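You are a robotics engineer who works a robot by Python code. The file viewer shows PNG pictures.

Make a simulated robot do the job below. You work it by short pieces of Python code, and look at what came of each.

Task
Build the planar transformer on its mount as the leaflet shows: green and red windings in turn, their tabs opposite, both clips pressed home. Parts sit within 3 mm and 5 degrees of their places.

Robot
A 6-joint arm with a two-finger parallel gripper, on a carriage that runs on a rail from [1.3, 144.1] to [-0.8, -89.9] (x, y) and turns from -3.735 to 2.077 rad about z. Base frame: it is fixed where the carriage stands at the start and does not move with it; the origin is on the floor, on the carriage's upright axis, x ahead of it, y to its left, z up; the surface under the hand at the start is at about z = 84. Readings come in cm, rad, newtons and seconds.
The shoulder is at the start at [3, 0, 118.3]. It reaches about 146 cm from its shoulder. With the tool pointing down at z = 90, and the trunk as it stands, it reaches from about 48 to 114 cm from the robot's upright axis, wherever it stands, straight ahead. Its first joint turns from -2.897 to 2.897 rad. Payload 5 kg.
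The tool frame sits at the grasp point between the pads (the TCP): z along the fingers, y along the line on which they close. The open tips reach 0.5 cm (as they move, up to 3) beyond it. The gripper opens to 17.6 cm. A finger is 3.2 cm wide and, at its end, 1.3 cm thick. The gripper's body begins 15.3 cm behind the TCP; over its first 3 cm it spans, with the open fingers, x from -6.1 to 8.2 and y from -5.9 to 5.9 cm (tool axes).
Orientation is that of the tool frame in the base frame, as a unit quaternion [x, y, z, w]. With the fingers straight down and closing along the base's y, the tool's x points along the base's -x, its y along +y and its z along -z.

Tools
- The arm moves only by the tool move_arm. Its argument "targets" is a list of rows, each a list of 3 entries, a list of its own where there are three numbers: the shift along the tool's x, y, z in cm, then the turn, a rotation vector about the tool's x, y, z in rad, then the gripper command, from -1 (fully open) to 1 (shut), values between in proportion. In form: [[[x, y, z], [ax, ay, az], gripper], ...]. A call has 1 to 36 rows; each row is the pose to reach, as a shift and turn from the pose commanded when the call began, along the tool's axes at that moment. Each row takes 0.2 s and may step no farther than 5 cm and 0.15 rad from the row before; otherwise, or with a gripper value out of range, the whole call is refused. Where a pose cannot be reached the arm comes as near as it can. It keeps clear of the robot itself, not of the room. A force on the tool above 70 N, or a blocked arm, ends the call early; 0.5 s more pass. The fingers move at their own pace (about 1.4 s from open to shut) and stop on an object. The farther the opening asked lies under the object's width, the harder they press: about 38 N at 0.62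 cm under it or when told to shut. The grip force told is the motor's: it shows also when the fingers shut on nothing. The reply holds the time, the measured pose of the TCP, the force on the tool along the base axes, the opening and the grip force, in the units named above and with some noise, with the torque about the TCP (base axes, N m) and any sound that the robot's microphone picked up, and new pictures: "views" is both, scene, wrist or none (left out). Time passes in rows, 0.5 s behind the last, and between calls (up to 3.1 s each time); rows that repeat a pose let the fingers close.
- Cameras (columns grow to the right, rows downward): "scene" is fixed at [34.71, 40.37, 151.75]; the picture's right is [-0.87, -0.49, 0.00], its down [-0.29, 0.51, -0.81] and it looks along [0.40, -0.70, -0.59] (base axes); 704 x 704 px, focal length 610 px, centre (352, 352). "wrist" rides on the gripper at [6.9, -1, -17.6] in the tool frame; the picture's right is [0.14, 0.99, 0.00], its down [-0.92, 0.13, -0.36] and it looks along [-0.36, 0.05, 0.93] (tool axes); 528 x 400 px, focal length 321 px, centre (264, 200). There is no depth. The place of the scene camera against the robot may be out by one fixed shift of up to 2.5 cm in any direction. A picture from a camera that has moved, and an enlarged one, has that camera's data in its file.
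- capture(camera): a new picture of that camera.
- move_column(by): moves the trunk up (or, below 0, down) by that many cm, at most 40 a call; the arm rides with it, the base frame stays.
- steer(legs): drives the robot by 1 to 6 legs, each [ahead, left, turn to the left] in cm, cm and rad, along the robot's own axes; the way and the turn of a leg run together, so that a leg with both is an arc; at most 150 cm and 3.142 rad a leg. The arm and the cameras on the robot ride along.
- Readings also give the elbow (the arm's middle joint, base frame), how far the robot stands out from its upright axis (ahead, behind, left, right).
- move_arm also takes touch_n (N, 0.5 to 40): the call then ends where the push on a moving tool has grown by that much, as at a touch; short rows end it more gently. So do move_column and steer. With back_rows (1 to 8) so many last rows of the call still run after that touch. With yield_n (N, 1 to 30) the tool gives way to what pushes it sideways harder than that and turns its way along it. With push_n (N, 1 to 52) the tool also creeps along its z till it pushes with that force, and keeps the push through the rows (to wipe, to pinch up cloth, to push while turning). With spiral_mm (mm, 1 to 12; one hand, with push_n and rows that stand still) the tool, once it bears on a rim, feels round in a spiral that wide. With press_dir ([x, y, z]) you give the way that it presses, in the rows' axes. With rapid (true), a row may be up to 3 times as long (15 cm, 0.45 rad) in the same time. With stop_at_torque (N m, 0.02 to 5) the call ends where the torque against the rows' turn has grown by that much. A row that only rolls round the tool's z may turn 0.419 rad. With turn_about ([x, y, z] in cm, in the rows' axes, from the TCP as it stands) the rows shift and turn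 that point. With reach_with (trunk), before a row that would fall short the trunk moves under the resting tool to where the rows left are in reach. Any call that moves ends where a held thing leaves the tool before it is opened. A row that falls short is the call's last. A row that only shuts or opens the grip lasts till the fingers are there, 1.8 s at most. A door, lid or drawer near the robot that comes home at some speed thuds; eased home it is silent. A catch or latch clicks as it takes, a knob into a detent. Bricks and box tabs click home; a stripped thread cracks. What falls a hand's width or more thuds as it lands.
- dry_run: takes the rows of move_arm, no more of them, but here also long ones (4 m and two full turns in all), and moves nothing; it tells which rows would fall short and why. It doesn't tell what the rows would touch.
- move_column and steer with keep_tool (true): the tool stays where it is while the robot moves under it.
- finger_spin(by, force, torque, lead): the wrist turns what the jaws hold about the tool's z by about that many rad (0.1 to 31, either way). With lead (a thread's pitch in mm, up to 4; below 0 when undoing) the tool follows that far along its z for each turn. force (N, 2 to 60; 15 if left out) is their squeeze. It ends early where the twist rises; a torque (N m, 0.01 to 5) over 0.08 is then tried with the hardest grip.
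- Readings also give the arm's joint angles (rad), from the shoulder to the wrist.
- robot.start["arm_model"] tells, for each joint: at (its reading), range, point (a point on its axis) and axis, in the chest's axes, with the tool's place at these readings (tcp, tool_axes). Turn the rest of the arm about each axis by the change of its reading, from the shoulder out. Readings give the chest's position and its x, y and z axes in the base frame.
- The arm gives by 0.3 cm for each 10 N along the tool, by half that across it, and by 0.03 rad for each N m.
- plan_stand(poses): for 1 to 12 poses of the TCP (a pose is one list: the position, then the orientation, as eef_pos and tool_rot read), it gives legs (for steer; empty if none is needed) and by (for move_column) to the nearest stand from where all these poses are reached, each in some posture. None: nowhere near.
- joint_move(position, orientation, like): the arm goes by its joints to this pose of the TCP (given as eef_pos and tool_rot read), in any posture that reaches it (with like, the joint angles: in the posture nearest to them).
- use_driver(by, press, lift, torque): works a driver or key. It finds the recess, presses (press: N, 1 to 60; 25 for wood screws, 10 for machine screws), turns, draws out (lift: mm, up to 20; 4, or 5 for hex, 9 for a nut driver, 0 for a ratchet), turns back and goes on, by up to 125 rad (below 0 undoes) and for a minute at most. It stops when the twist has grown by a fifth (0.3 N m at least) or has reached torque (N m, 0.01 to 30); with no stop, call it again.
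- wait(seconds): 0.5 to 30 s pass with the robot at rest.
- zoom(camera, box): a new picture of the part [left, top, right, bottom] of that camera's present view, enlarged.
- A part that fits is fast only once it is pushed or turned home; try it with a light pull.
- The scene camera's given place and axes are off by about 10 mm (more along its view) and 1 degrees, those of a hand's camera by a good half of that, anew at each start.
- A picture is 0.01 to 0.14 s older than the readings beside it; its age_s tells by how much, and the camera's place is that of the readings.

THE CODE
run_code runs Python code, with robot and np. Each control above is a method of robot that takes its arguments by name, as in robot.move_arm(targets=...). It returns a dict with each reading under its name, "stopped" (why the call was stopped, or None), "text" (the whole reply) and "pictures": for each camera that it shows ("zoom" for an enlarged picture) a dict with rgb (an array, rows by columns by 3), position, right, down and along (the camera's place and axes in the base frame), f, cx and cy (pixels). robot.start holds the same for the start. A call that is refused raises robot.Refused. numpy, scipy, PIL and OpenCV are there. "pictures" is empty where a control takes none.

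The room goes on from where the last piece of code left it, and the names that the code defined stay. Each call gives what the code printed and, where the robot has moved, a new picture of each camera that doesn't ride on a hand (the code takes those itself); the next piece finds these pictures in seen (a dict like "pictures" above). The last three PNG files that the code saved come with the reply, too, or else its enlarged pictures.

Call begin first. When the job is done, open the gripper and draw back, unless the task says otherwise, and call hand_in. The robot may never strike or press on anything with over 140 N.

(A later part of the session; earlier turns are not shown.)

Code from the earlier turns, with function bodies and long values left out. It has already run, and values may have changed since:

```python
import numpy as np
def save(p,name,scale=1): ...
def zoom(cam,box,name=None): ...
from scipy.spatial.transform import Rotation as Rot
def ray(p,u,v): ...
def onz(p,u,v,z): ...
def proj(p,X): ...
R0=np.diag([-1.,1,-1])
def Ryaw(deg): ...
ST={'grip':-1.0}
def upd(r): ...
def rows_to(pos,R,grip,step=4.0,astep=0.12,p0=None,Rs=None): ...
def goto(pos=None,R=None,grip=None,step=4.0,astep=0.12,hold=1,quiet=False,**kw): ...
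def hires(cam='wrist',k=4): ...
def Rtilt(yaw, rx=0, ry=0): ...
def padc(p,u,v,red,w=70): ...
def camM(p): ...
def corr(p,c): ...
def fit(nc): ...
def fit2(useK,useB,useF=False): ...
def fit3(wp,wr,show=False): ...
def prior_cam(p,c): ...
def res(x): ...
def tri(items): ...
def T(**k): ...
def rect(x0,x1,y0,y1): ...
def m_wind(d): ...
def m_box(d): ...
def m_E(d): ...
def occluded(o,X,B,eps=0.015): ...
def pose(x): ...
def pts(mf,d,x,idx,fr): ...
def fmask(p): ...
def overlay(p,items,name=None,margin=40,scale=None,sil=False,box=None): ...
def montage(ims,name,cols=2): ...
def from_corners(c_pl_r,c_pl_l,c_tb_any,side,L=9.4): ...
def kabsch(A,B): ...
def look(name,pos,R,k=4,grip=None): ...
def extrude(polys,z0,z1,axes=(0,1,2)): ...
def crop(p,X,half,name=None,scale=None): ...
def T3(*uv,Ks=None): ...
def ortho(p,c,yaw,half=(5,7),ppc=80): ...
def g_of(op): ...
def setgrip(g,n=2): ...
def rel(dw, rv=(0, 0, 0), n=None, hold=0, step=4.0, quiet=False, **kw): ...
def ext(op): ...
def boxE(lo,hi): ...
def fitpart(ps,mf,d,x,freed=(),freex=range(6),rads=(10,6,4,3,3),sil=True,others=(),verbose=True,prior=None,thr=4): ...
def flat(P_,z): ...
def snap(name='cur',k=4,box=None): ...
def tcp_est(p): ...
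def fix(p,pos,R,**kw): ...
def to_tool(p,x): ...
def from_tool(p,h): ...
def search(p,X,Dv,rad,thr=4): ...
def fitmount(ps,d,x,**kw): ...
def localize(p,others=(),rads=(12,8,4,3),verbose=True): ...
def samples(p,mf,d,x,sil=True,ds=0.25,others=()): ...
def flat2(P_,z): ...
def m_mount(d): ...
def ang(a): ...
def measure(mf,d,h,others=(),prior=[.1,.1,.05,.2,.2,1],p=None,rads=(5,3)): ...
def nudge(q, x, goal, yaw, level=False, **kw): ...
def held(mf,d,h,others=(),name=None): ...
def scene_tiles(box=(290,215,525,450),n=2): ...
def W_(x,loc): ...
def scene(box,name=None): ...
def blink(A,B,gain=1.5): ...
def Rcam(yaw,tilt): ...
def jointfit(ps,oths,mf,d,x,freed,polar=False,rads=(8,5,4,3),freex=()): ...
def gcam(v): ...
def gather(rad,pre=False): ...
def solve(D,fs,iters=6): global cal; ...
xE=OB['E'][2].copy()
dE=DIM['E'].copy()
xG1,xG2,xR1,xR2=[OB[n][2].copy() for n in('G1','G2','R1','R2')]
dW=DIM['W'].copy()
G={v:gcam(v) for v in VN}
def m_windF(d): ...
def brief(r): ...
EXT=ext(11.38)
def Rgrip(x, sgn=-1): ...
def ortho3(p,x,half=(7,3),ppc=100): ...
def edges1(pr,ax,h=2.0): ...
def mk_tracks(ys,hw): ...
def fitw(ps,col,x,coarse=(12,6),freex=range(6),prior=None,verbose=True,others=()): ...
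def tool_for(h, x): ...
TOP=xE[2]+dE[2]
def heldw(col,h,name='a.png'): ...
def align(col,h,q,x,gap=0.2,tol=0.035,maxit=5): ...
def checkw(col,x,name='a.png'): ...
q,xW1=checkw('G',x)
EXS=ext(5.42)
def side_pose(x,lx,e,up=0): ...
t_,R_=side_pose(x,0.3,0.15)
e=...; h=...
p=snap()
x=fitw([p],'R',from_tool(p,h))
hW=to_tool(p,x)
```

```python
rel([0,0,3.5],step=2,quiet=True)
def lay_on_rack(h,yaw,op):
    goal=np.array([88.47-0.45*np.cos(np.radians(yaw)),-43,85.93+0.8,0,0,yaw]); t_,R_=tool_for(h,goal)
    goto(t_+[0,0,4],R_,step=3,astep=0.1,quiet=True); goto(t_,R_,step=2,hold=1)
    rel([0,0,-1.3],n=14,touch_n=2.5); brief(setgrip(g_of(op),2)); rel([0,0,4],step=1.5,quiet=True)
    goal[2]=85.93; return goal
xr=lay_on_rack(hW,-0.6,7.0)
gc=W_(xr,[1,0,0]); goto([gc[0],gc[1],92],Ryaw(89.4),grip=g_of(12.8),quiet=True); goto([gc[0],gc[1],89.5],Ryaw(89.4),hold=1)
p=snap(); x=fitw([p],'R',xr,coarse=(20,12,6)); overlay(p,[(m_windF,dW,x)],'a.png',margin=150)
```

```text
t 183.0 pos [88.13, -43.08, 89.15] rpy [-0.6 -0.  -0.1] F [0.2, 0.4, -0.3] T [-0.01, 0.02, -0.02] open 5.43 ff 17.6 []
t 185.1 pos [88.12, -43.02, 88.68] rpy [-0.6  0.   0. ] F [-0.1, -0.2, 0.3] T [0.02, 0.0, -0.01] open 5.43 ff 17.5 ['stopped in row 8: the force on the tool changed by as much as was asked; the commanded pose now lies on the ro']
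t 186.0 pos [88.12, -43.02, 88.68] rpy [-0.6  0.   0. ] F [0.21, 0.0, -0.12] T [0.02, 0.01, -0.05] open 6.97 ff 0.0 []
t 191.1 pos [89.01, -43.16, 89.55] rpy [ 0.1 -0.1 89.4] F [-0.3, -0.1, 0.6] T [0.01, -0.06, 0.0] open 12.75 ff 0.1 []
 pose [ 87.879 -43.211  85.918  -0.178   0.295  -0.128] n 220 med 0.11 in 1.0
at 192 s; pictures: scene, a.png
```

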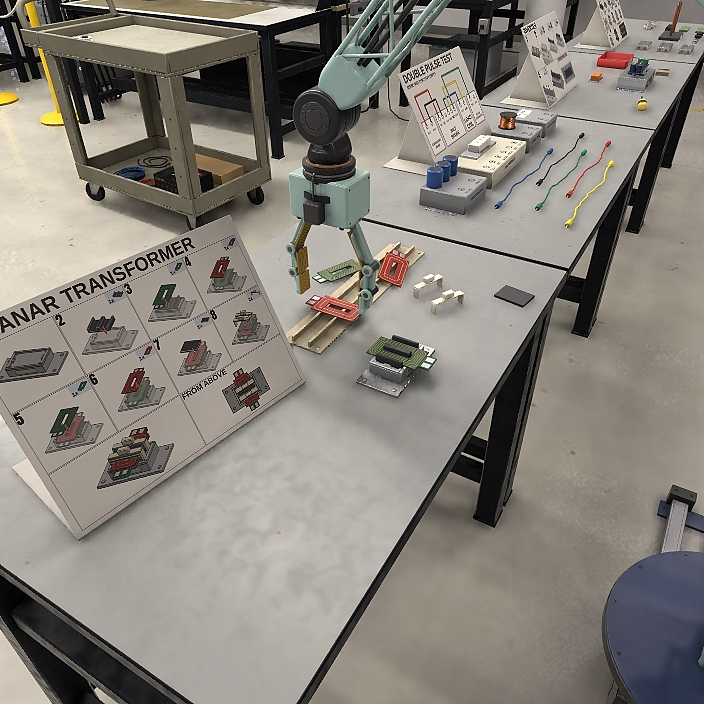

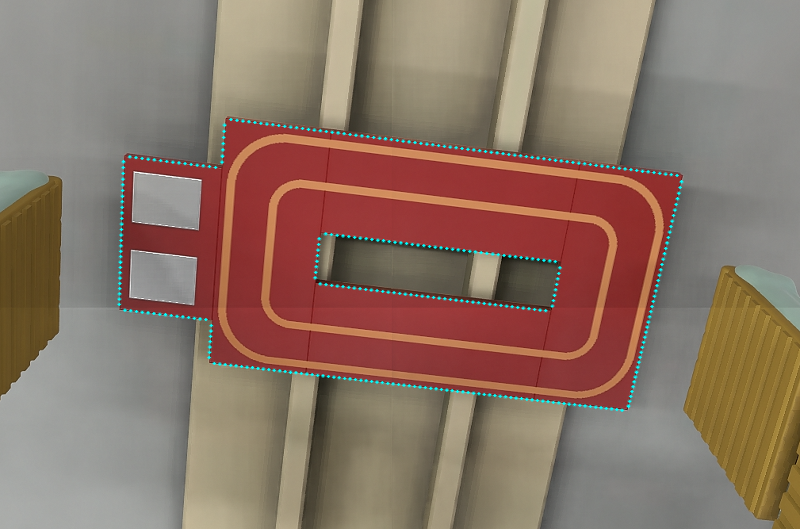

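```python
def endgrip(col,p,x,Rt,et,lo,hi,maxit=5):
    fix(p,W_(x,[1,0,-0.24-et+EXT]),Rt,step=0.4,hold=1,touch_n=3,quiet=True)
    setgrip(g_of(12.0),2)
    for i in range(maxit):
        p=snap(); x=fitw([p],col,x,verbose=False); h=to_tool(p,x); gc=h[0]@[1,0,0]+h[1]; e=EXT-gc[2]-0.24; print('grip centre in tool',gc,'e',round(e,3),np.round(ST['q'],2),ST['r']['mean force'])
        if lo<=e<=hi and abs(gc[0])<0.25 and abs(gc[1])<0.2: break
        rel(ST['R']@[gc[0]*.7,gc[1]*.7,(et-e)*.8],n=2,hold=1,touch_n=3,quiet=True)
    else: raise RuntimeError('not aligned')
    brief(setgrip(g_of(11.0),3))
    rel([0,0,2.5],step=0.7,hold=1)
    p=snap(); x=fitw([p],col,from_tool(p,h)); h=to_tool(p,x)
    print('in tool',h[1],'e at plain/tab end',[round(EXT-(h[0]@[a,0,0]+h[1])[2]-0.24,3) for a in(-4.69,6.69)]); overlay(p,[(m_windF,dW,x)],'a.png',margin=150)
    return h
hW=endgrip('R',p,x,Ryaw(x[5]+90),0.09,0.03,0.15)
```

```text
grip centre in tool [0.04  0.02  2.138] e 0.004 [220.     0.11   1.  ] [0.04, -0.16, -0.17]
grip centre in tool [0.062 0.062 2.1  ] e 0.042 [220.     0.12   1.  ] [0.21, 0.05, -0.05]
t 196.6 pos [88.92, -42.92, 88.12] rpy [-0.2  0.2 90.2] F [0.0, -0.2, 0.3] T [0.03, -0.01, 0.01] open 11.4 ff 21.7 []
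t 198.0 pos [88.93, -42.96, 90.45] rpy [-0.2  0.2 90.2] F [-0.7, -0.5, -1.2] T [-0.03, -0.03, 0.01] open 11.4 ff 21.8 []
 pose [ 87.976 -43.074  88.36   -0.182   0.012   0.028] n 214 med 0.1 in 1.0
in tool [0.049 0.999 2.088] e at plain/tab end [np.float64(0.067), np.float64(0.035)]
at 198 s; pictures: scene, a.png
```

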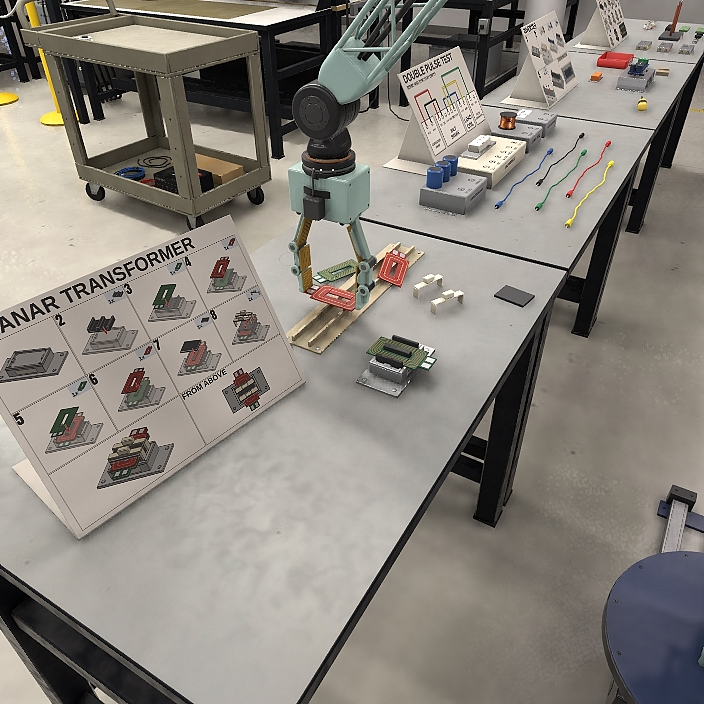

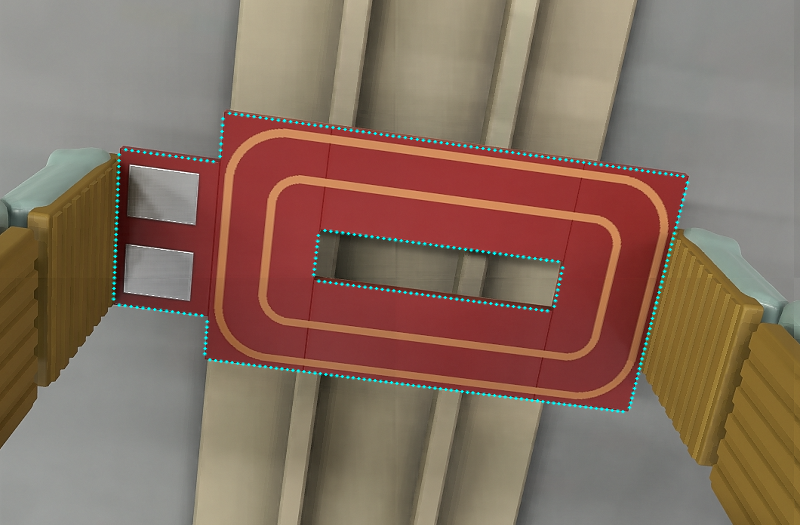

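```python
def m_Etop(d):
    D,W_2,H,tb,lo,lc=d; E,B=m_E(d)
    return [e for e in E if e[0][2]>H-.01 and e[1][2]>H-.01],B
_,xE2=fitpart([q],m_Etop,dE,xE,freex=[0,1,5],rads=(6,4,3),thr=3); print(xE2-xE)
_,xE3=fitpart([G['a3']],m_Etop,dE,xE,freex=[0,1,5],rads=(6,4,3),thr=3); print(xE3-xE)
xE[[0,1,5]]=xE2[[0,1,5]]
oth=[(m_E,dE,xE),(m_wind,dW,xW1)]
def align(col,h,gap=0.22,n=4):
    q,x=heldw(col,h); cum=np.zeros(2); M=[]
    for i in range(n):
        dz=TOP+gap+0.24-x[2]; dyaw=-((x[5]-xE[5]+90)%180-90); rv=np.radians([0,0,dyaw if abs(dyaw)>0.3 else 0])
        M.append(x[:2]-xE[:2]-cum); off=np.mean(M[1:] if len(M)>2 else M,0)+cum
        if i>=2 and np.abs(off).max()<0.03 and abs(dz)<0.12: break
        t=tcp_est(q)[0]; rel(np.r_[-off,dz if abs(dz)>0.1 else 0]-np.cross(rv,x[:3]-t),rv,step=0.3,hold=1,quiet=True); cum=cum-off; q,x=heldw(col,h)
    else:
        M.append(x[:2]-xE[:2]-cum); off=np.mean(M[1:],0)+cum
    print('remaining',off); return q,x,off
def over_core(h,yaw):
    rel([0,0,3],step=1.5,quiet=True)
    goal=np.array([xE[0],xE[1],TOP+0.24+0.8,0,0,xE[5]+yaw]); t_,R_=tool_for(h,goal)
    goto(t_+[0,0,2.3],R_,step=2.5,astep=0.08,quiet=True); goto(t_,R_,step=1,hold=1)
over_core(hW,0); q,x,off=align('R',hW)
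```

```text
pose [ 70.677 -34.521  86.677   0.      0.     -0.626] n 72 med 0.3 in 1.0
[-0.053  0.011  0.     0.     0.     0.005]
 pose [ 70.731 -34.535  86.677   0.      0.     -0.588] n 72 med 0.22 in 1.0
[ 0.001 -0.003  0.     0.     0.     0.043]
t 202.5 pos [71.61, -34.31, 91.32] rpy [-0.2 -0.3 89. ] F [-0.6, 0.7, 0.0] T [0.01, 0.01, 0.01] open 11.4 ff 20.9 []
offset [-0.001  0.116] bottom-legtop 0.832 tilt [0.51 0.01] yaw -0.4 slip [0. 0. 0.] q [344.     0.24   1.  ] [214.     0.11   1.  ] F [0.2, 0.24, -0.46]
offset [ 0.094 -0.09 ] bottom-legtop 0.213 tilt [ 0.49 -0.05] yaw 0.1 slip [0. 0. 0.] q [353.     0.32   1.  ] [214.     0.11   1.  ] F [-0.17, 0.01, -0.21]
offset [-0.039 -0.052] bottom-legtop 0.199 tilt [0.55 0.05] yaw 0.1 slip [0. 0. 0.] q [349.     0.22   1.  ] [214.    0.1   1. ] F [-0.11, -0.03, -0.31]
offset [ 0.044 -0.001] bottom-legtop 0.184 tilt [ 0.52 -0.01] yaw 0.1 slip [0. 0. 0.] q [351.     0.25   1.  ] [214.    0.1   1. ] F [0.1, -0.26, -0.24]
remaining [ 0.015 -0.   ]
at 206 s; pictures: scene, a.png
```

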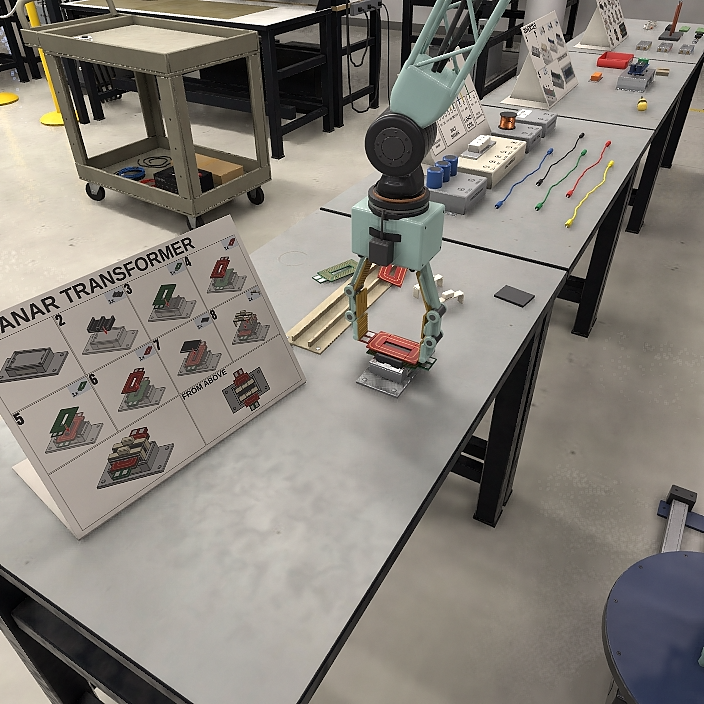

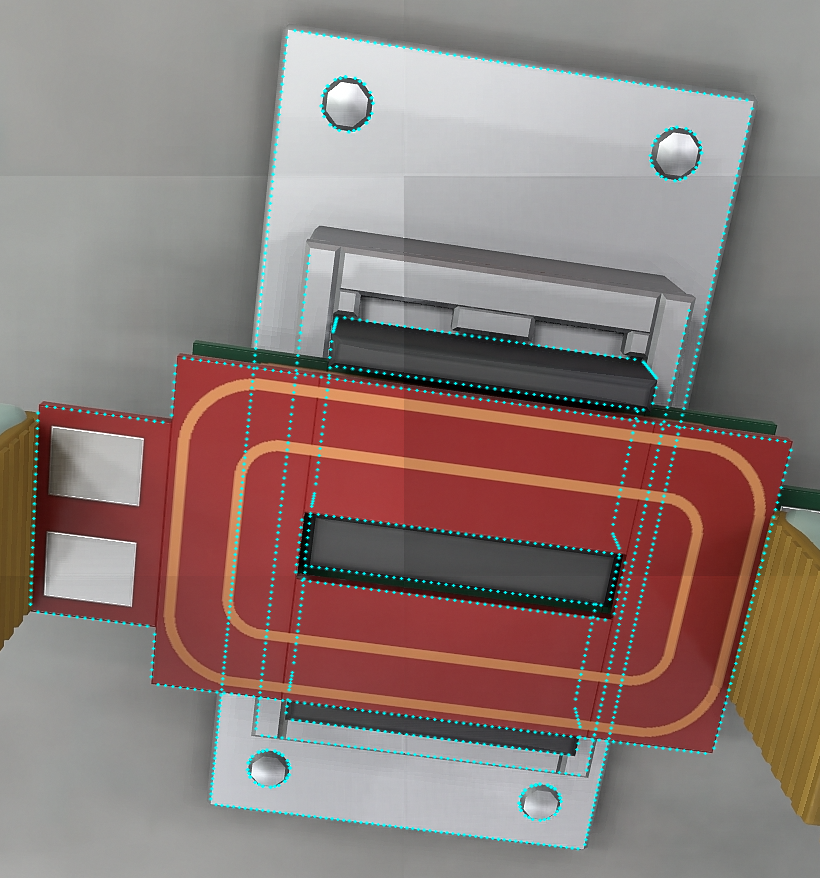

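```python
rel([0,0,-0.86],n=11,hold=1,touch_n=2.5)
q,x=heldw('R',hW)
```

```text
t 208.9 pos [71.67, -34.34, 89.67] rpy [-0.1 -0.4 89.7] F [-0.7, 0.1, -0.2] T [-0.02, 0.04, -0.05] open 11.4 ff 21.7 []
offset [-0.023  0.032] bottom-legtop -0.657 tilt [0.53 0.07] yaw 0.08 slip [0. 0. 0.] q [357.     0.27   1.  ] [214.    0.1   1. ] F [0.11, -0.03, 0.01]
at 209 s; pictures: scene, a.png
```

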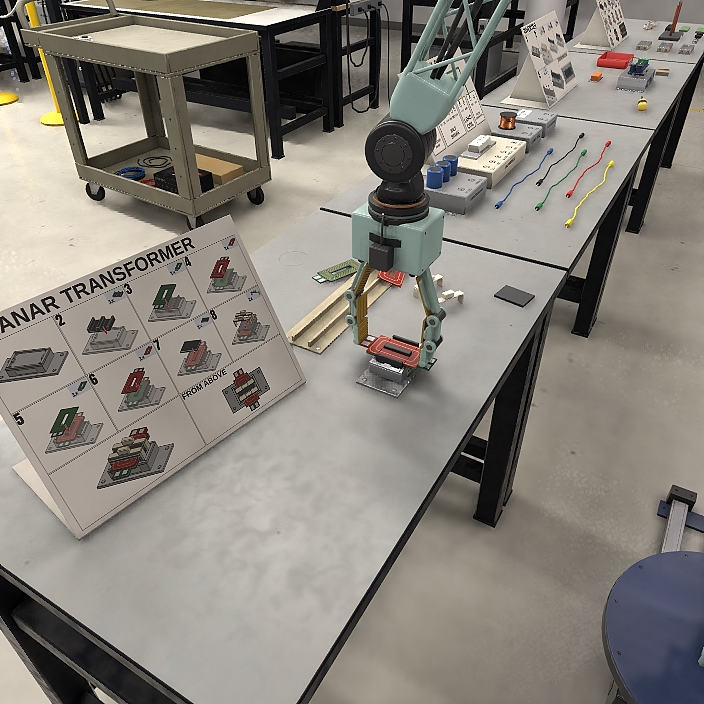

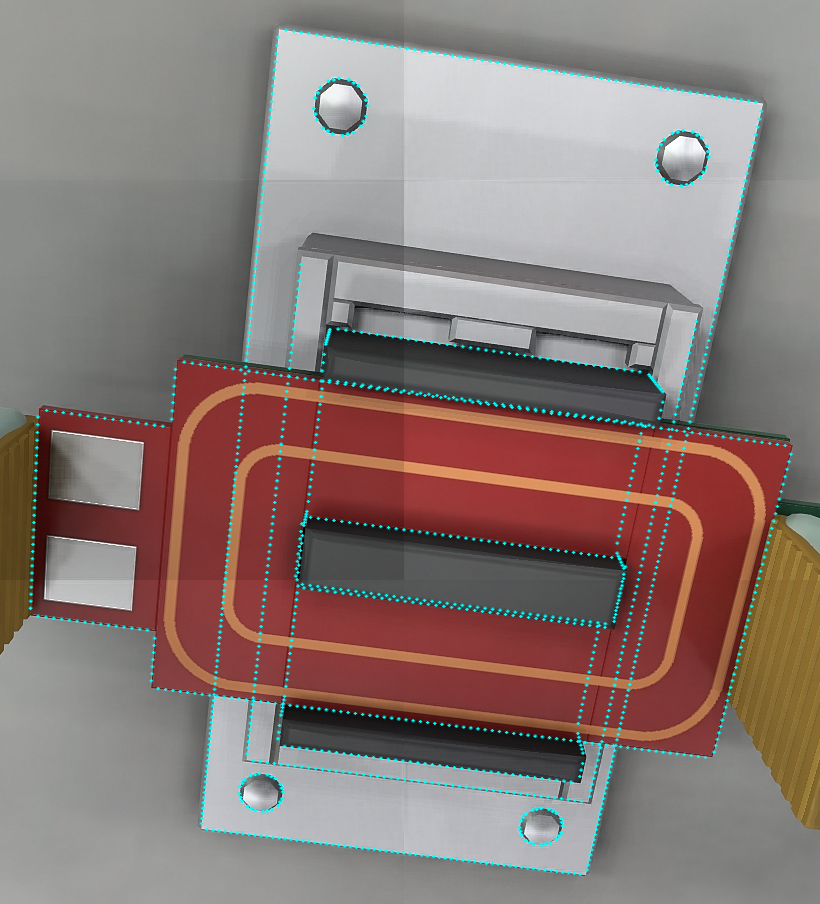

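```python
brief(setgrip(g_of(12.8),2)); rel([0,0,3],step=1,hold=1,quiet=True)
q,xW2=checkw('R',x-[0,0,.1,0,0,0])
_,xE2=fitpart([q],m_Etop,dE,xE,freex=[0,1,5],rads=(6,4,3),thr=3); print(xE2-xE); xE[[0,1,5]]=xE2[[0,1,5]]
scene([360,315,440,395],'b.png')
```

```text
t 210.2 pos [71.7, -34.45, 89.76] rpy [-0.1 -0.4 89.7] F [-0.06, 0.31, -0.11] T [-0.02, -0.01, 0.01] open 12.78 ff 0.0 []
placed offset [-0.01   0.036] bottom-legtop -0.728 tilt [-0.17  0.36] yaw -0.62 [220.     0.11   1.  ]
 pose [ 70.647 -34.514  86.677   0.      0.     -0.552] n 72 med 0.26 in 0.96
[-0.031  0.007  0.     0.     0.     0.074]
at 212 s; pictures: scene, a.png, b.png
```

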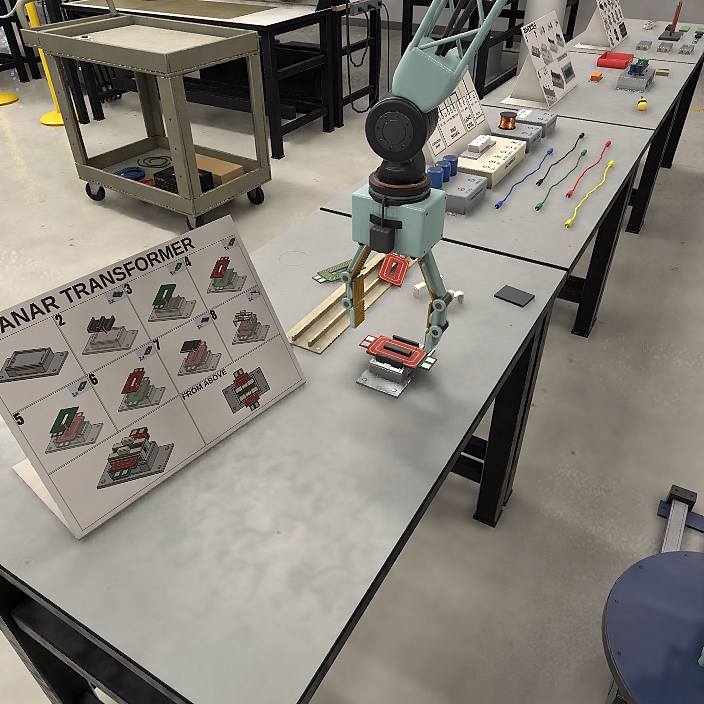

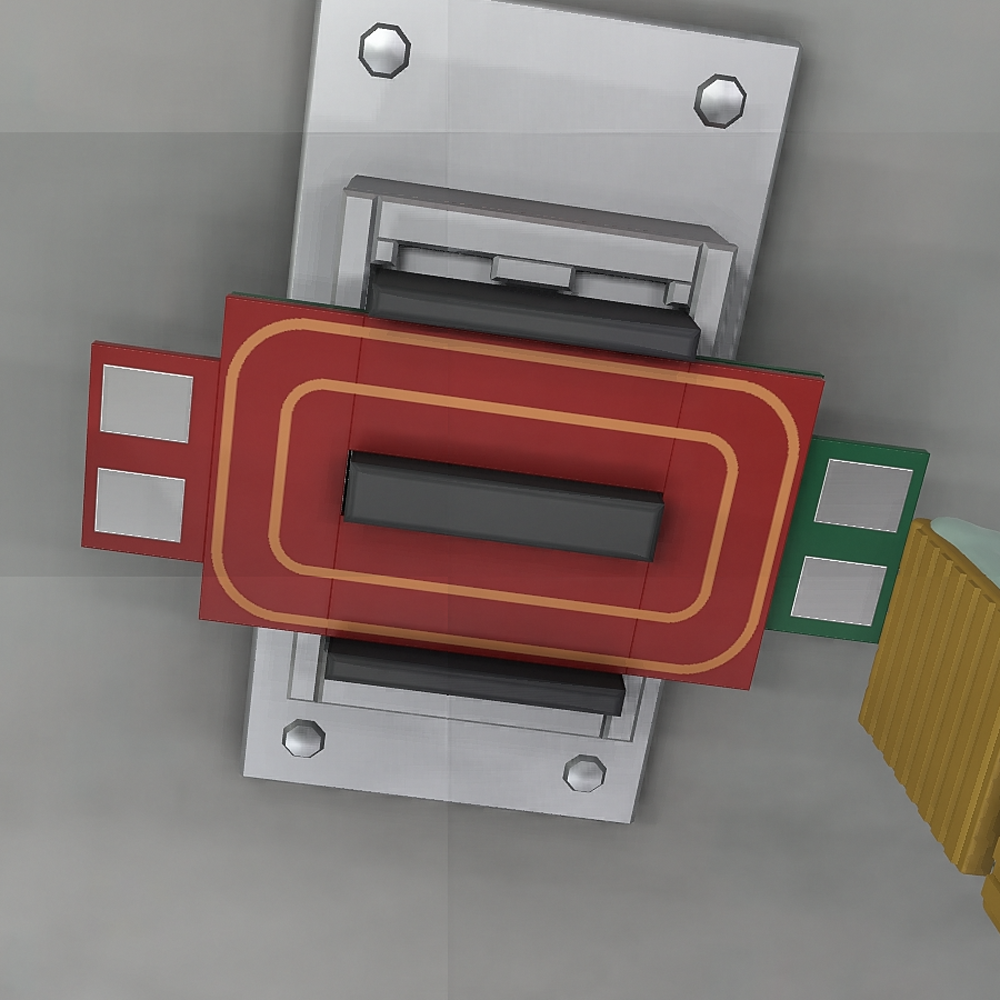

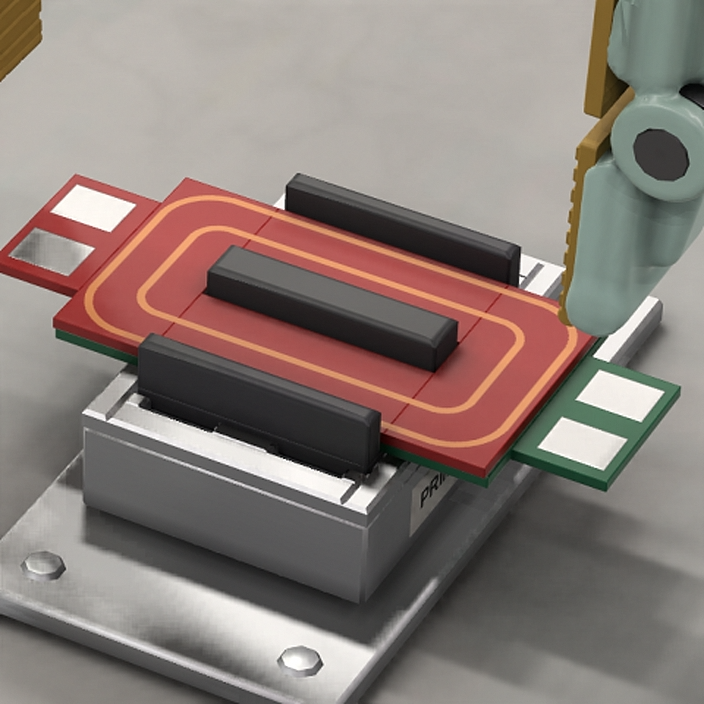

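```python
oth=[(m_E,dE,xE),(m_wind,dW,xW1),(m_wind,dW,xW2)]
rel([0,0,3],quiet=True)
R_=Rgrip(xG2,-1); t_=W_(xG2,[1,-0.3,-0.24+EXT+2.2]); print(t_,Rot.from_matrix(R_@R0.T).as_euler('xyz',degrees=True))
print(robot.dry_run(targets=rows_to(t_-[0,0,2.3],R_,0,step=10,astep=.5))['text'])
goto(t_+[0,0,5],R_,grip=g_of(12.3),quiet=True); goto(t_,R_,step=2,hold=1)
p=snap(); x=fitw([p],'G',xG2); print(xG2); overlay(p,[(m_windF,dW,x)],'a.png',margin=200)
```

```text
[ 97.189 -57.498  88.797] [ -1.447   3.471 -23.97 ]
every row is in reach
t 218.9 pos [97.14, -57.6, 88.66] rpy [ -1.4   3.3 -24.3] F [-0.1, 0.1, 0.2] T [-0.02, 0.02, 0.02] open 12.31 ff 0.2 []
 pose [ 96.217 -58.302  84.436   3.085   1.387  66.061] n 508 med 0.15 in 1.0
[ 96.226 -58.284  84.507   3.472   1.444  66.118]
at 219 s; pictures: scene, a.png
```

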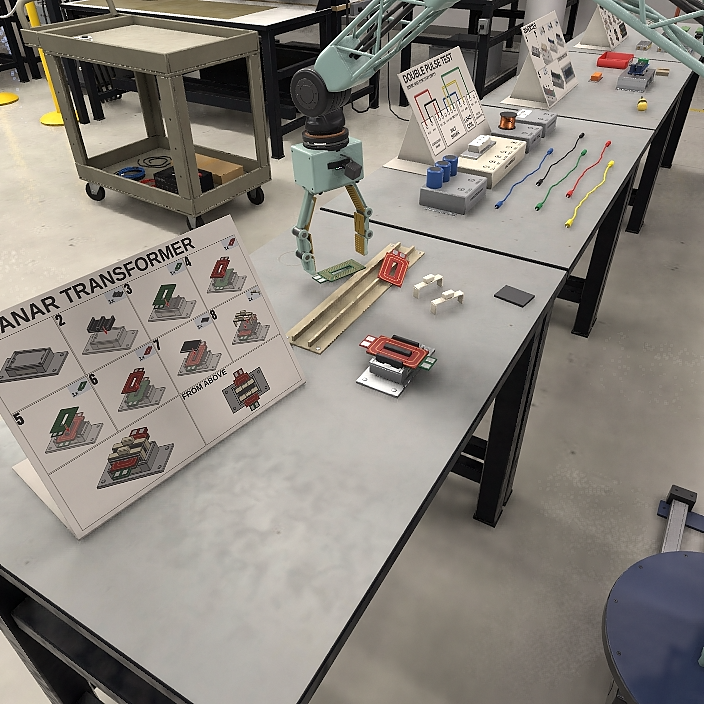

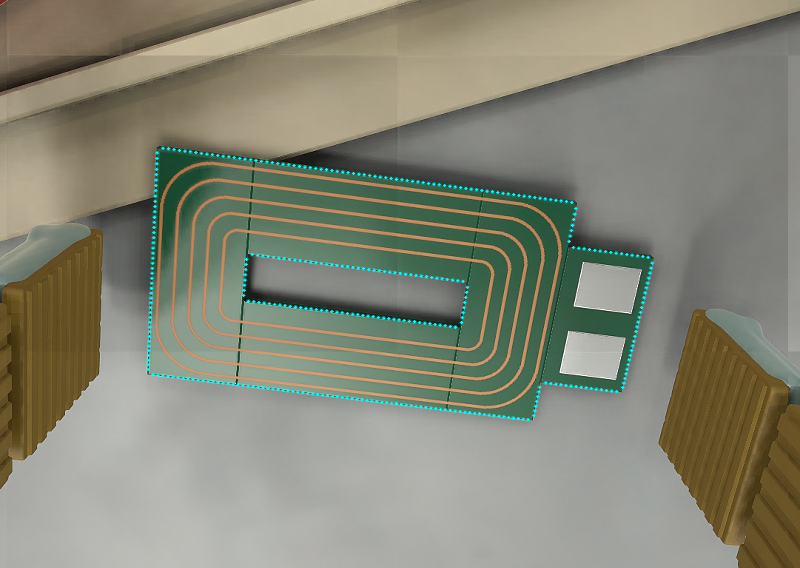

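```python
x[3:5]=[3.3,1.4]; R_=Rgrip(x,-1)
fix(p,W_(x,[1,-0.55,-0.24+EXT+0.8]),R_,step=0.5,hold=1,touch_n=3)
rel(ST['R']@[0,0,1.3],n=14,touch_n=2.5)
p=snap(); x=fitw([p],'G',x); h=to_tool(p,x); gc=h[0]@[1,-.55,0]+h[1]; print('gc',gc,'e now',ext(12.3)-gc[2]-0.24,'e shut',EXT-gc[2]-0.24,ST['r']['mean force'])
overlay(p,[(m_windF,dW,x)],'a.png',margin=200); scene([295,235,375,315],'b.png')
```

```text
t 220.5 pos [97.29, -57.73, 87.28] rpy [ -1.3   3.4 -23.8] F [0.6, 0.1, -1.2] T [-0.01, 0.02, 0.04] open 12.31 ff 0.1 []
t 223.1 pos [97.29, -57.62, 86.39] rpy [ -1.3   3.4 -23.8] F [0.2, -0.2, 0.0] T [0.04, 0.03, 0.01] open 12.31 ff 0.1 ['stopped in row 11: the force on the tool changed by as much as was asked; the commanded pose now lies on the r']
 pose [ 96.278 -58.292  84.467   3.094   1.422  66.04 ] n 508 med 0.17 in 1.0
gc [0.045 0.076 2.043] e now -0.08470515931233513 e shut 0.09887067532143967 [-0.22, 0.33, 0.27]
at 224 s; pictures: scene, a.png, b.png
```

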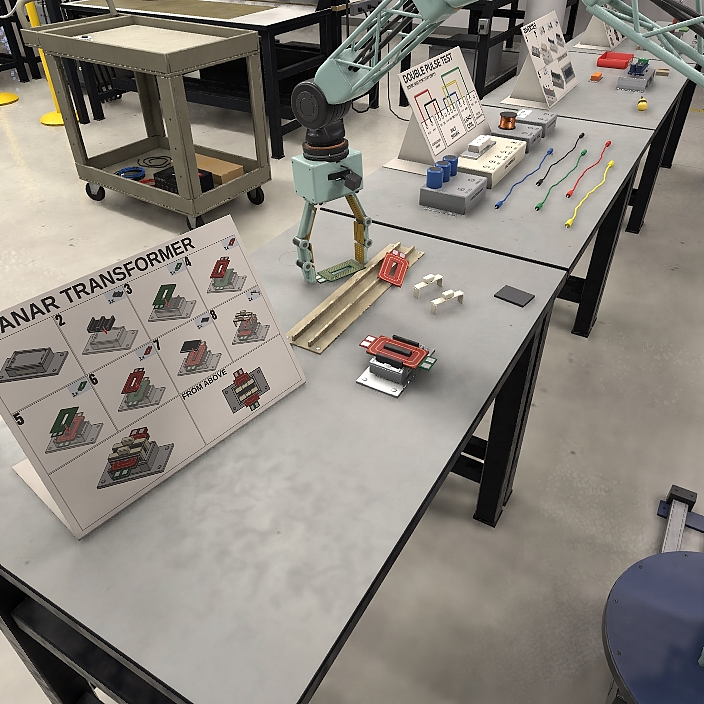

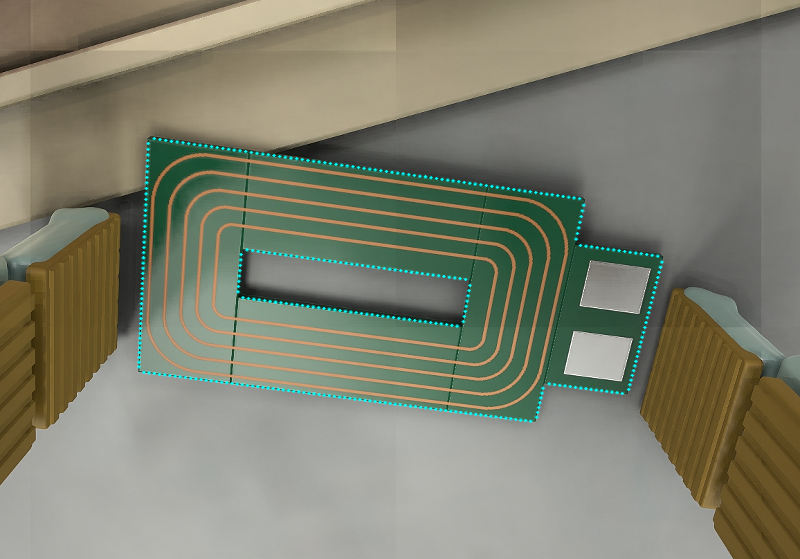

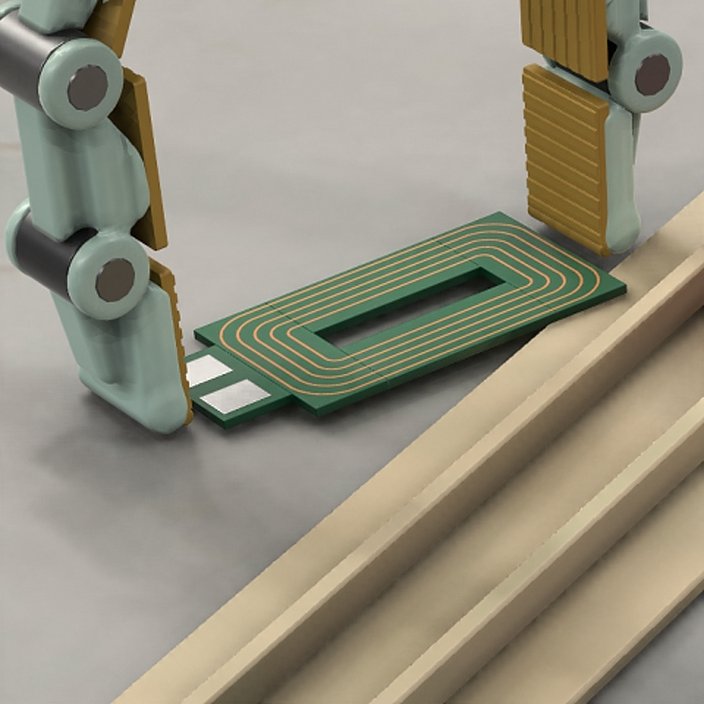

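```python
ST['grip']=g_of(11.0)
r=upd(robot.move_arm(targets=[[[0,0,-0.1],[0,0,0],ST['grip']]]*6)); brief(r)
rel([0,0,0.6],n=3,hold=1)
p=snap(); x=fitw([p],'G',from_tool(p,h)); hW=to_tool(p,x)
print('in tool',hW[1],'e at plain/tab end',[round(EXT-(hW[0]@[a,-.55,0]+hW[1])[2]-0.24,3) for a in(-4.69,6.69)]); overlay(p,[(m_windF,dW,x)],'a.png',margin=150)
scene([295,235,375,315],'b.png')
```

```text
t 225.4 pos [97.47, -57.66, 86.71] rpy [ -0.9   3.2 -23.7] F [0.94, -0.06, 6.37] T [0.29, -0.15, -0.02] open 10.91 ff 3.7 []
t 226.7 pos [97.31, -57.63, 87.08] rpy [ -1.2   3.5 -23.7] F [-0.6, 0.2, -0.5] T [0.04, -0.03, -0.02] open 11.24 ff 0.0 ['stopped in row 4: the held thing left the tool; the commanded pose is now the measured one']
 pose [ 96.604 -58.042  83.665  -5.117  -1.215  66.93 ] n 464 med 0.74 in 0.81
in tool [ 0.327 -0.567  3.424] e at plain/tab end [np.float64(-1.394), np.float64(-0.922)]
at 227 s; pictures: scene, a.png, b.png
```

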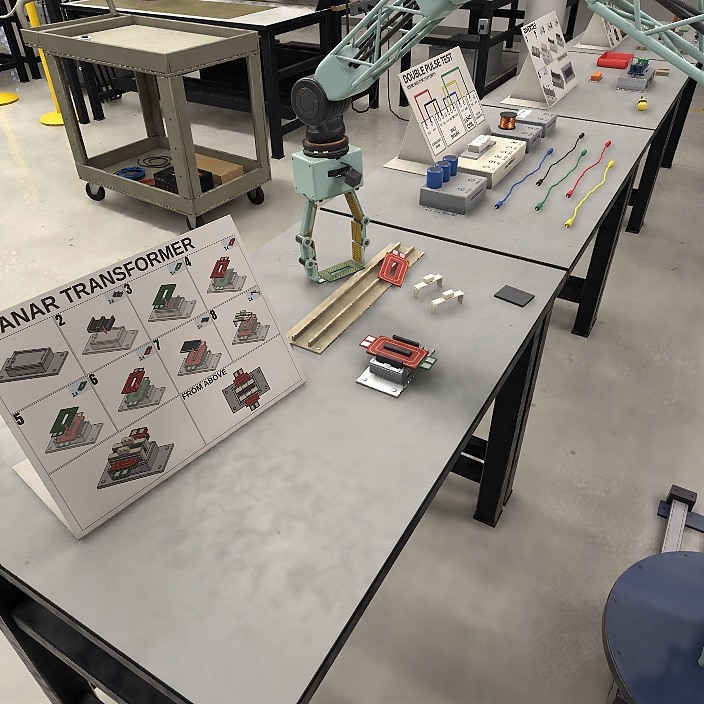

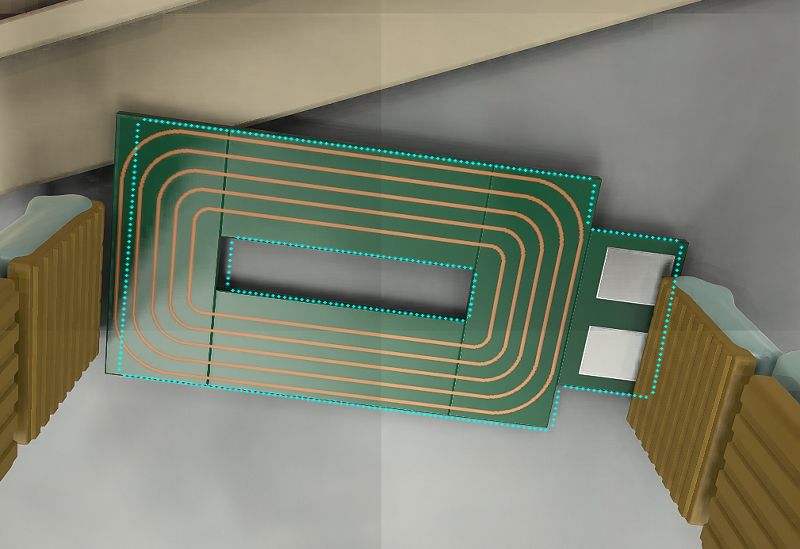

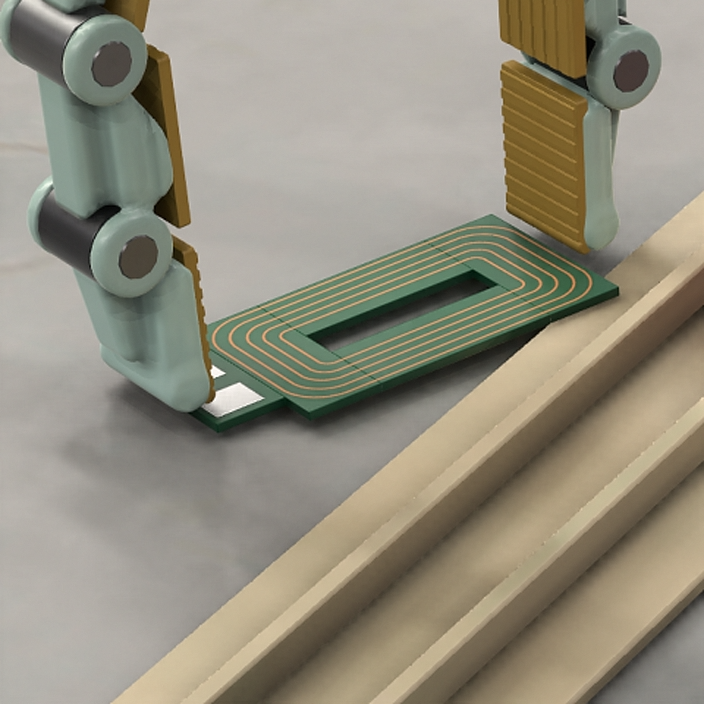

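```python
setgrip(g_of(12.3),2); rel([0,0,1.2],step=0.6,hold=1,quiet=True)
p=snap(); x=xG2.copy(); x[:3]=W_(x,[0.2,0,0]); x=fitw([p],'G',x); print(xG2)
t_=W_(x,[1,-1.15,0]); t_[2]=84.0+ext(12.3)+0.9
fix(p,t_,Ryaw(x[5]-90),step=0.5,hold=1,touch_n=3)
p=snap(); x=fitw([p],'G',x); h=to_tool(p,x); gc=h[0]@[1,-1.15,0]+h[1]; print('gc',gc)
overlay(p,[(m_windF,dW,x)],'a.png',margin=200)
```

```text
pose [ 96.359 -58.089  84.536   3.021   1.306  66.318] n 508 med 0.15 in 1.0
[ 96.226 -58.284  84.507   3.472   1.444  66.118]
t 230.7 pos [97.79, -57.54, 87.02] rpy [ -0.1  -0.1 -23.8] F [0.1, 0.3, -0.2] T [-0.03, -0.03, -0.04] open 12.26 ff 0.1 []
 pose [ 96.4   -58.074  84.434   3.166   1.372  66.348] n 503 med 0.16 in 1.0
gc [-0.127 -0.044  2.683]
at 231 s; pictures: scene, a.png
```

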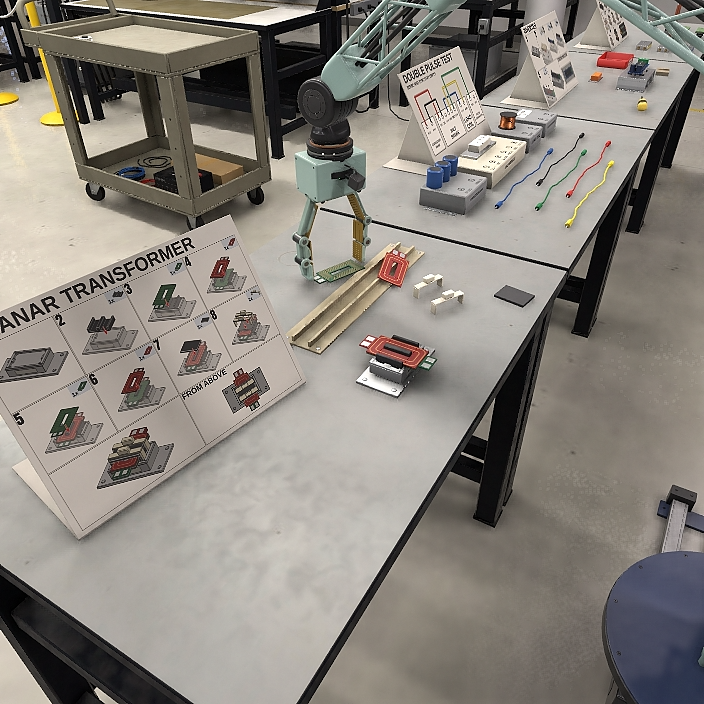

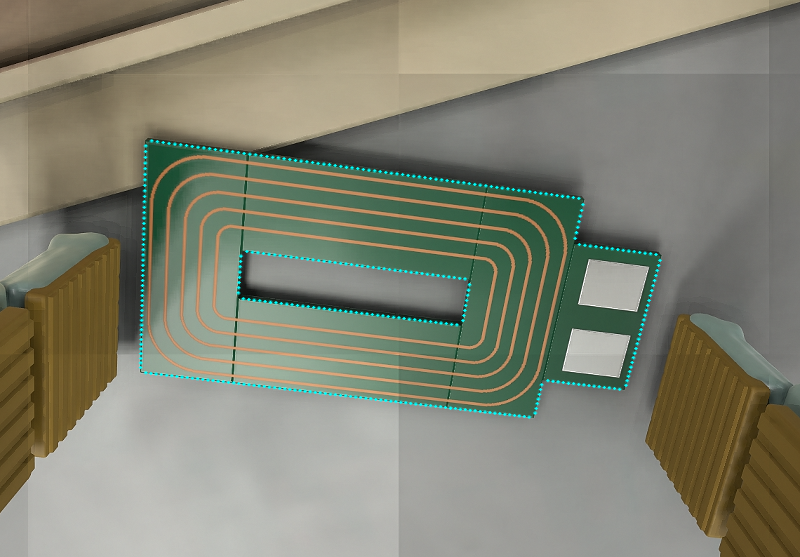

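```python
rel([0,0,-1.3],n=14,touch_n=2.5)
p=snap(); x=fitw([p],'G',x); h=to_tool(p,x)
for loc in([6.69,-1.69,-.24],[6.69,0.4,-.24],[-4.69,-2.7,-.24],[-4.69,0.4,-.24]):
    g_=h[0]@loc+h[1]; print(loc,g_,'e now',round(ext(12.3)-g_[2],3))
overlay(p,[(m_windF,dW,x)],'a.png',margin=200); scene([295,235,375,315],'b.png')
```

```text
t 233.8 pos [97.83, -57.63, 86.19] rpy [ -0.1  -0.1 -23.8] F [-0.1, 0.6, 0.9] T [-0.02, 0.02, -0.04] open 12.26 ff 0.0 ['stopped in row 11: the force on the tool changed by as much as was asked; the commanded pose now lies on the r']
 pose [ 96.446 -58.092  84.427   3.032   1.365  66.354] n 507 med 0.17 in 1.0
[6.69, -1.69, -0.24] [-0.558  5.699  2.24 ] e now -0.041
[6.69, 0.4, -0.24] [1.529 5.702 2.123] e now 0.075
[-4.69, -2.7, -0.24] [-1.563 -5.68   2.04 ] e now 0.158
[-4.69, 0.4, -0.24] [ 1.533 -5.675  1.867] e now 0.331
at 234 s; pictures: scene, a.png, b.png
```

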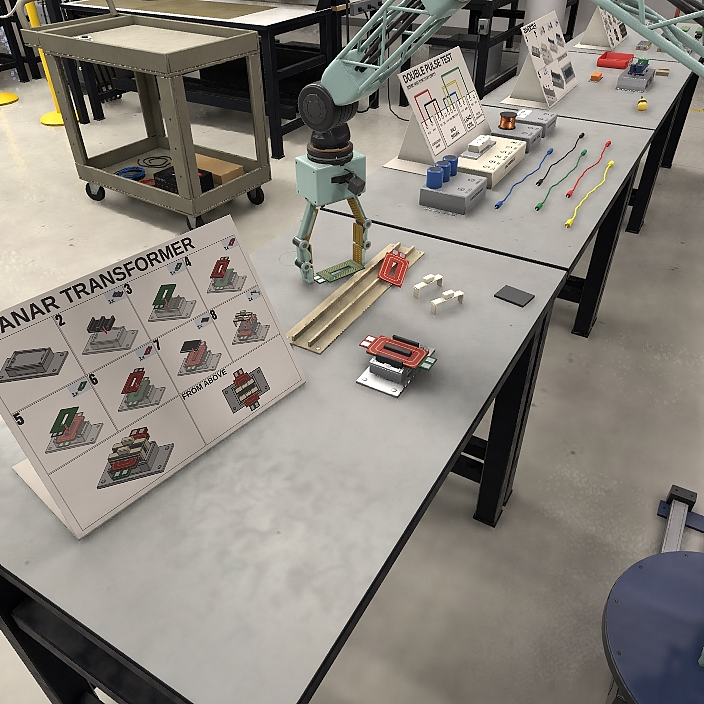

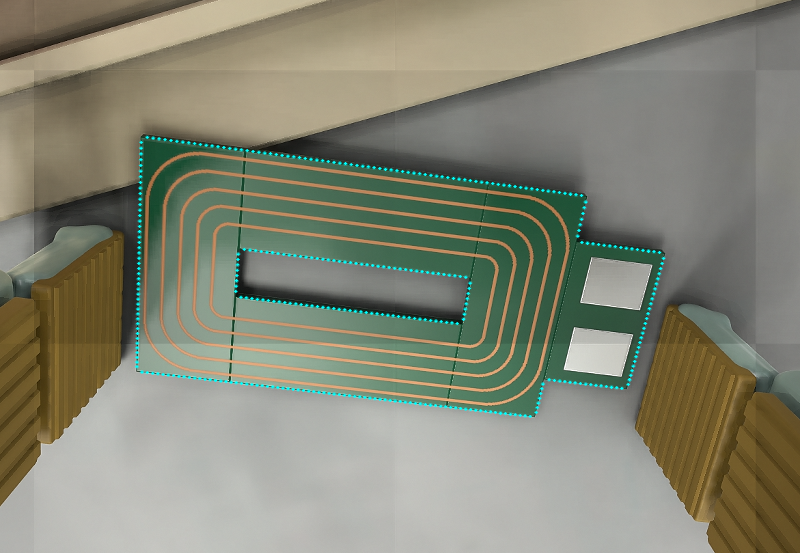

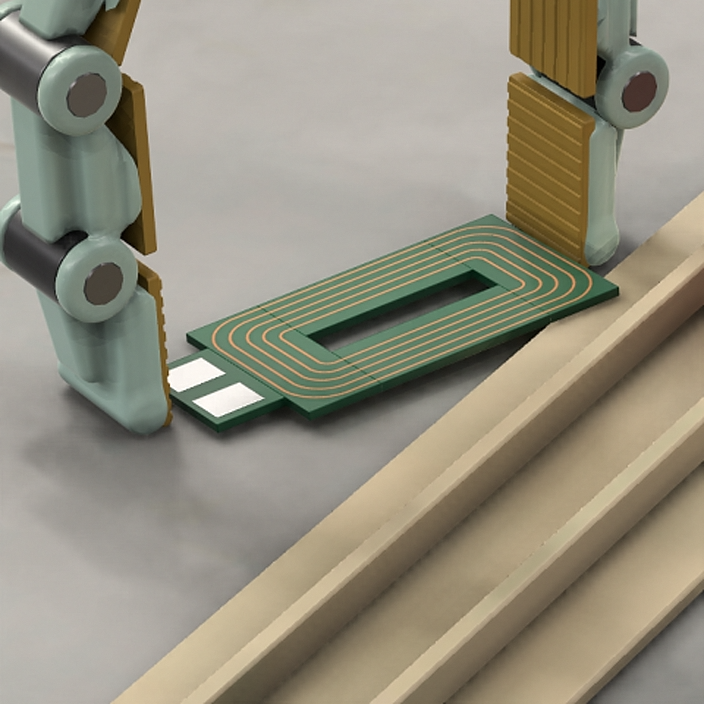

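```python
r=setgrip(g_of(11.0),4); brief(r)
if r['opening']>11.25 and r['finger_force']>12:
    rel([0,0,0.8],n=4,hold=1)
p=snap(); x=fitw([p],'G',from_tool(p,h)); hW=to_tool(p,x)
for loc in([6.69,-1.69,-.24],[6.69,0.4,-.24],[-4.69,-2.7,-.24],[-4.69,0.4,-.24]):
    g_=hW[0]@loc+hW[1]; print(loc,g_,'e',round(EXT-g_[2],3))
overlay(p,[(m_windF,dW,x)],'a.png',margin=200)
```

```text
t 235.7 pos [97.79, -57.56, 86.44] rpy [ -0.1   0.1 -23.5] F [-0.25, 1.11, 3.42] T [0.02, 0.08, -0.04] open 11.42 ff 18.2 []
t 236.9 pos [97.89, -57.71, 87.12] rpy [ -0.1  -0.  -23.5] F [0.2, 0.5, -0.5] T [0.02, -0.01, 0.0] open 11.42 ff 18.5 []
 pose [ 96.47  -58.159  85.128   3.459   1.148  66.394] n 508 med 0.17 in 1.0
[6.69, -1.69, -0.24] [-0.542  5.707  2.396] e -0.014
[6.69, 0.4, -0.24] [1.545 5.709 2.271] e 0.111
[-4.69, -2.7, -0.24] [-1.553 -5.672  2.238] e 0.144
[-4.69, 0.4, -0.24] [ 1.541 -5.669  2.052] e 0.33
at 237 s; pictures: scene, a.png
```

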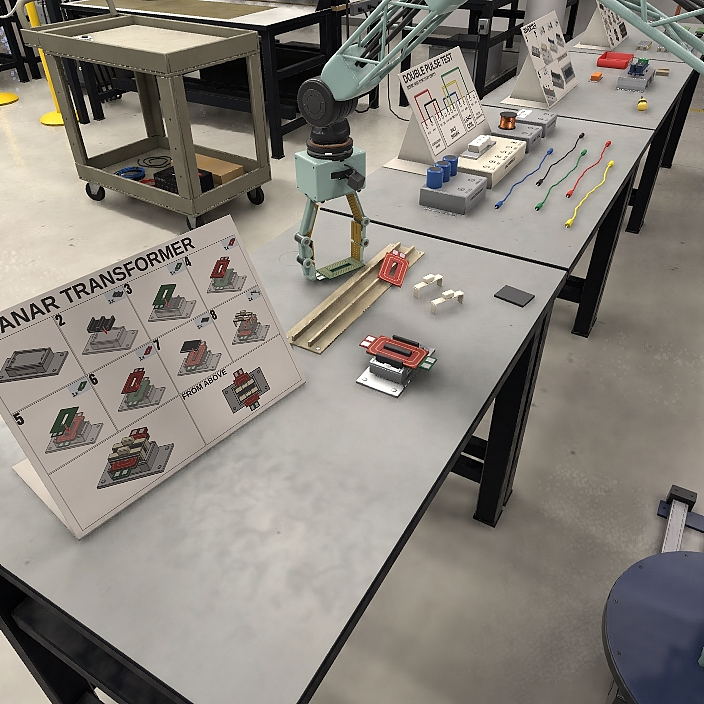

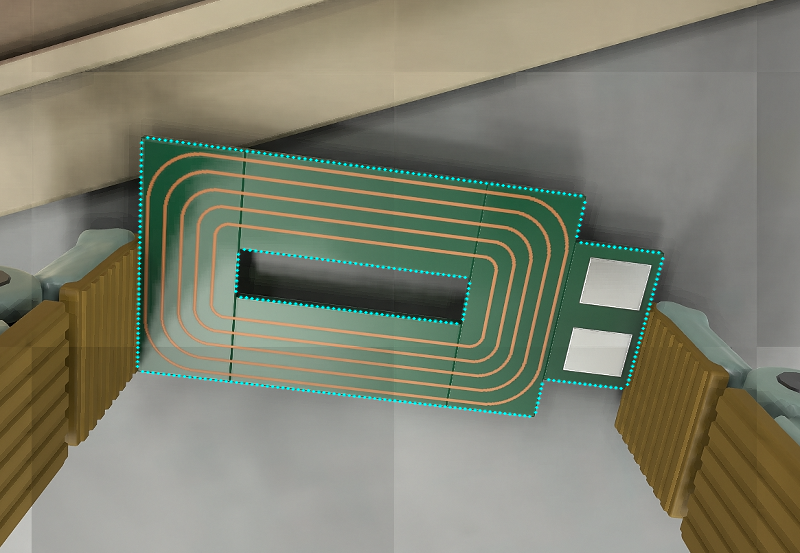

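```python
rel([0,0,5],step=1.0,quiet=True)
goal=np.array([88.92,-43,85.93+0.8,0,0,179.4]); t_,R_=tool_for(hW,goal)
goto(t_+[0,0,3],R_,step=1.5,astep=0.08,hold=1); goto(t_,R_,step=1,hold=1)
rel([0,0,-1.3],n=14,touch_n=2.0); brief(setgrip(g_of(12.8),2)); rel([0,0,1.5],step=1.0,quiet=True)
goal[2]=85.93; gc=W_(goal,[1,0,0]); goto([gc[0],gc[1],89.5],Ryaw(89.4),hold=1)
p=snap(); x=fitw([p],'G',goal,coarse=(20,12,6)); overlay(p,[(m_windF,dW,x)],'a.png',margin=150)
```

```text
t 244.4 pos [87.98, -41.85, 91.65] rpy [ 1.2 -3.6 89. ] F [0.6, -0.7, 0.4] T [-0.03, 0.01, -0.01] open 11.42 ff 17.6 []
t 245.3 pos [88.05, -42.14, 88.73] rpy [ 1.2 -3.6 89.6] F [-0.1, -1.4, 0.2] T [0.05, -0.01, 0.01] open 11.42 ff 18.4 []
t 248.1 pos [88.05, -42.0, 87.89] rpy [ 1.2 -3.6 89.6] F [0.0, 0.3, 0.4] T [-0.01, 0.03, -0.02] open 11.42 ff 17.6 ['stopped in row 11: the force on the tool changed by as much as was asked; the commanded pose now lies on the r']
t 248.8 pos [88.05, -42.0, 87.9] rpy [ 1.2 -3.6 89.6] F [-0.01, -0.03, 0.14] T [0.03, -0.02, 0.01] open 12.8 ff 0.0 []
t 250.2 pos [87.88, -43.02, 89.64] rpy [-0.3  0.2 89.5] F [0.2, 0.1, 0.7] T [-0.04, -0.01, 0.04] open 12.8 ff 0.1 []
 pose [ 88.948 -43.125  85.905  -0.42   -0.132 179.566] n 508 med 0.1 in 1.0
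at 251 s; pictures: scene, a.png
```

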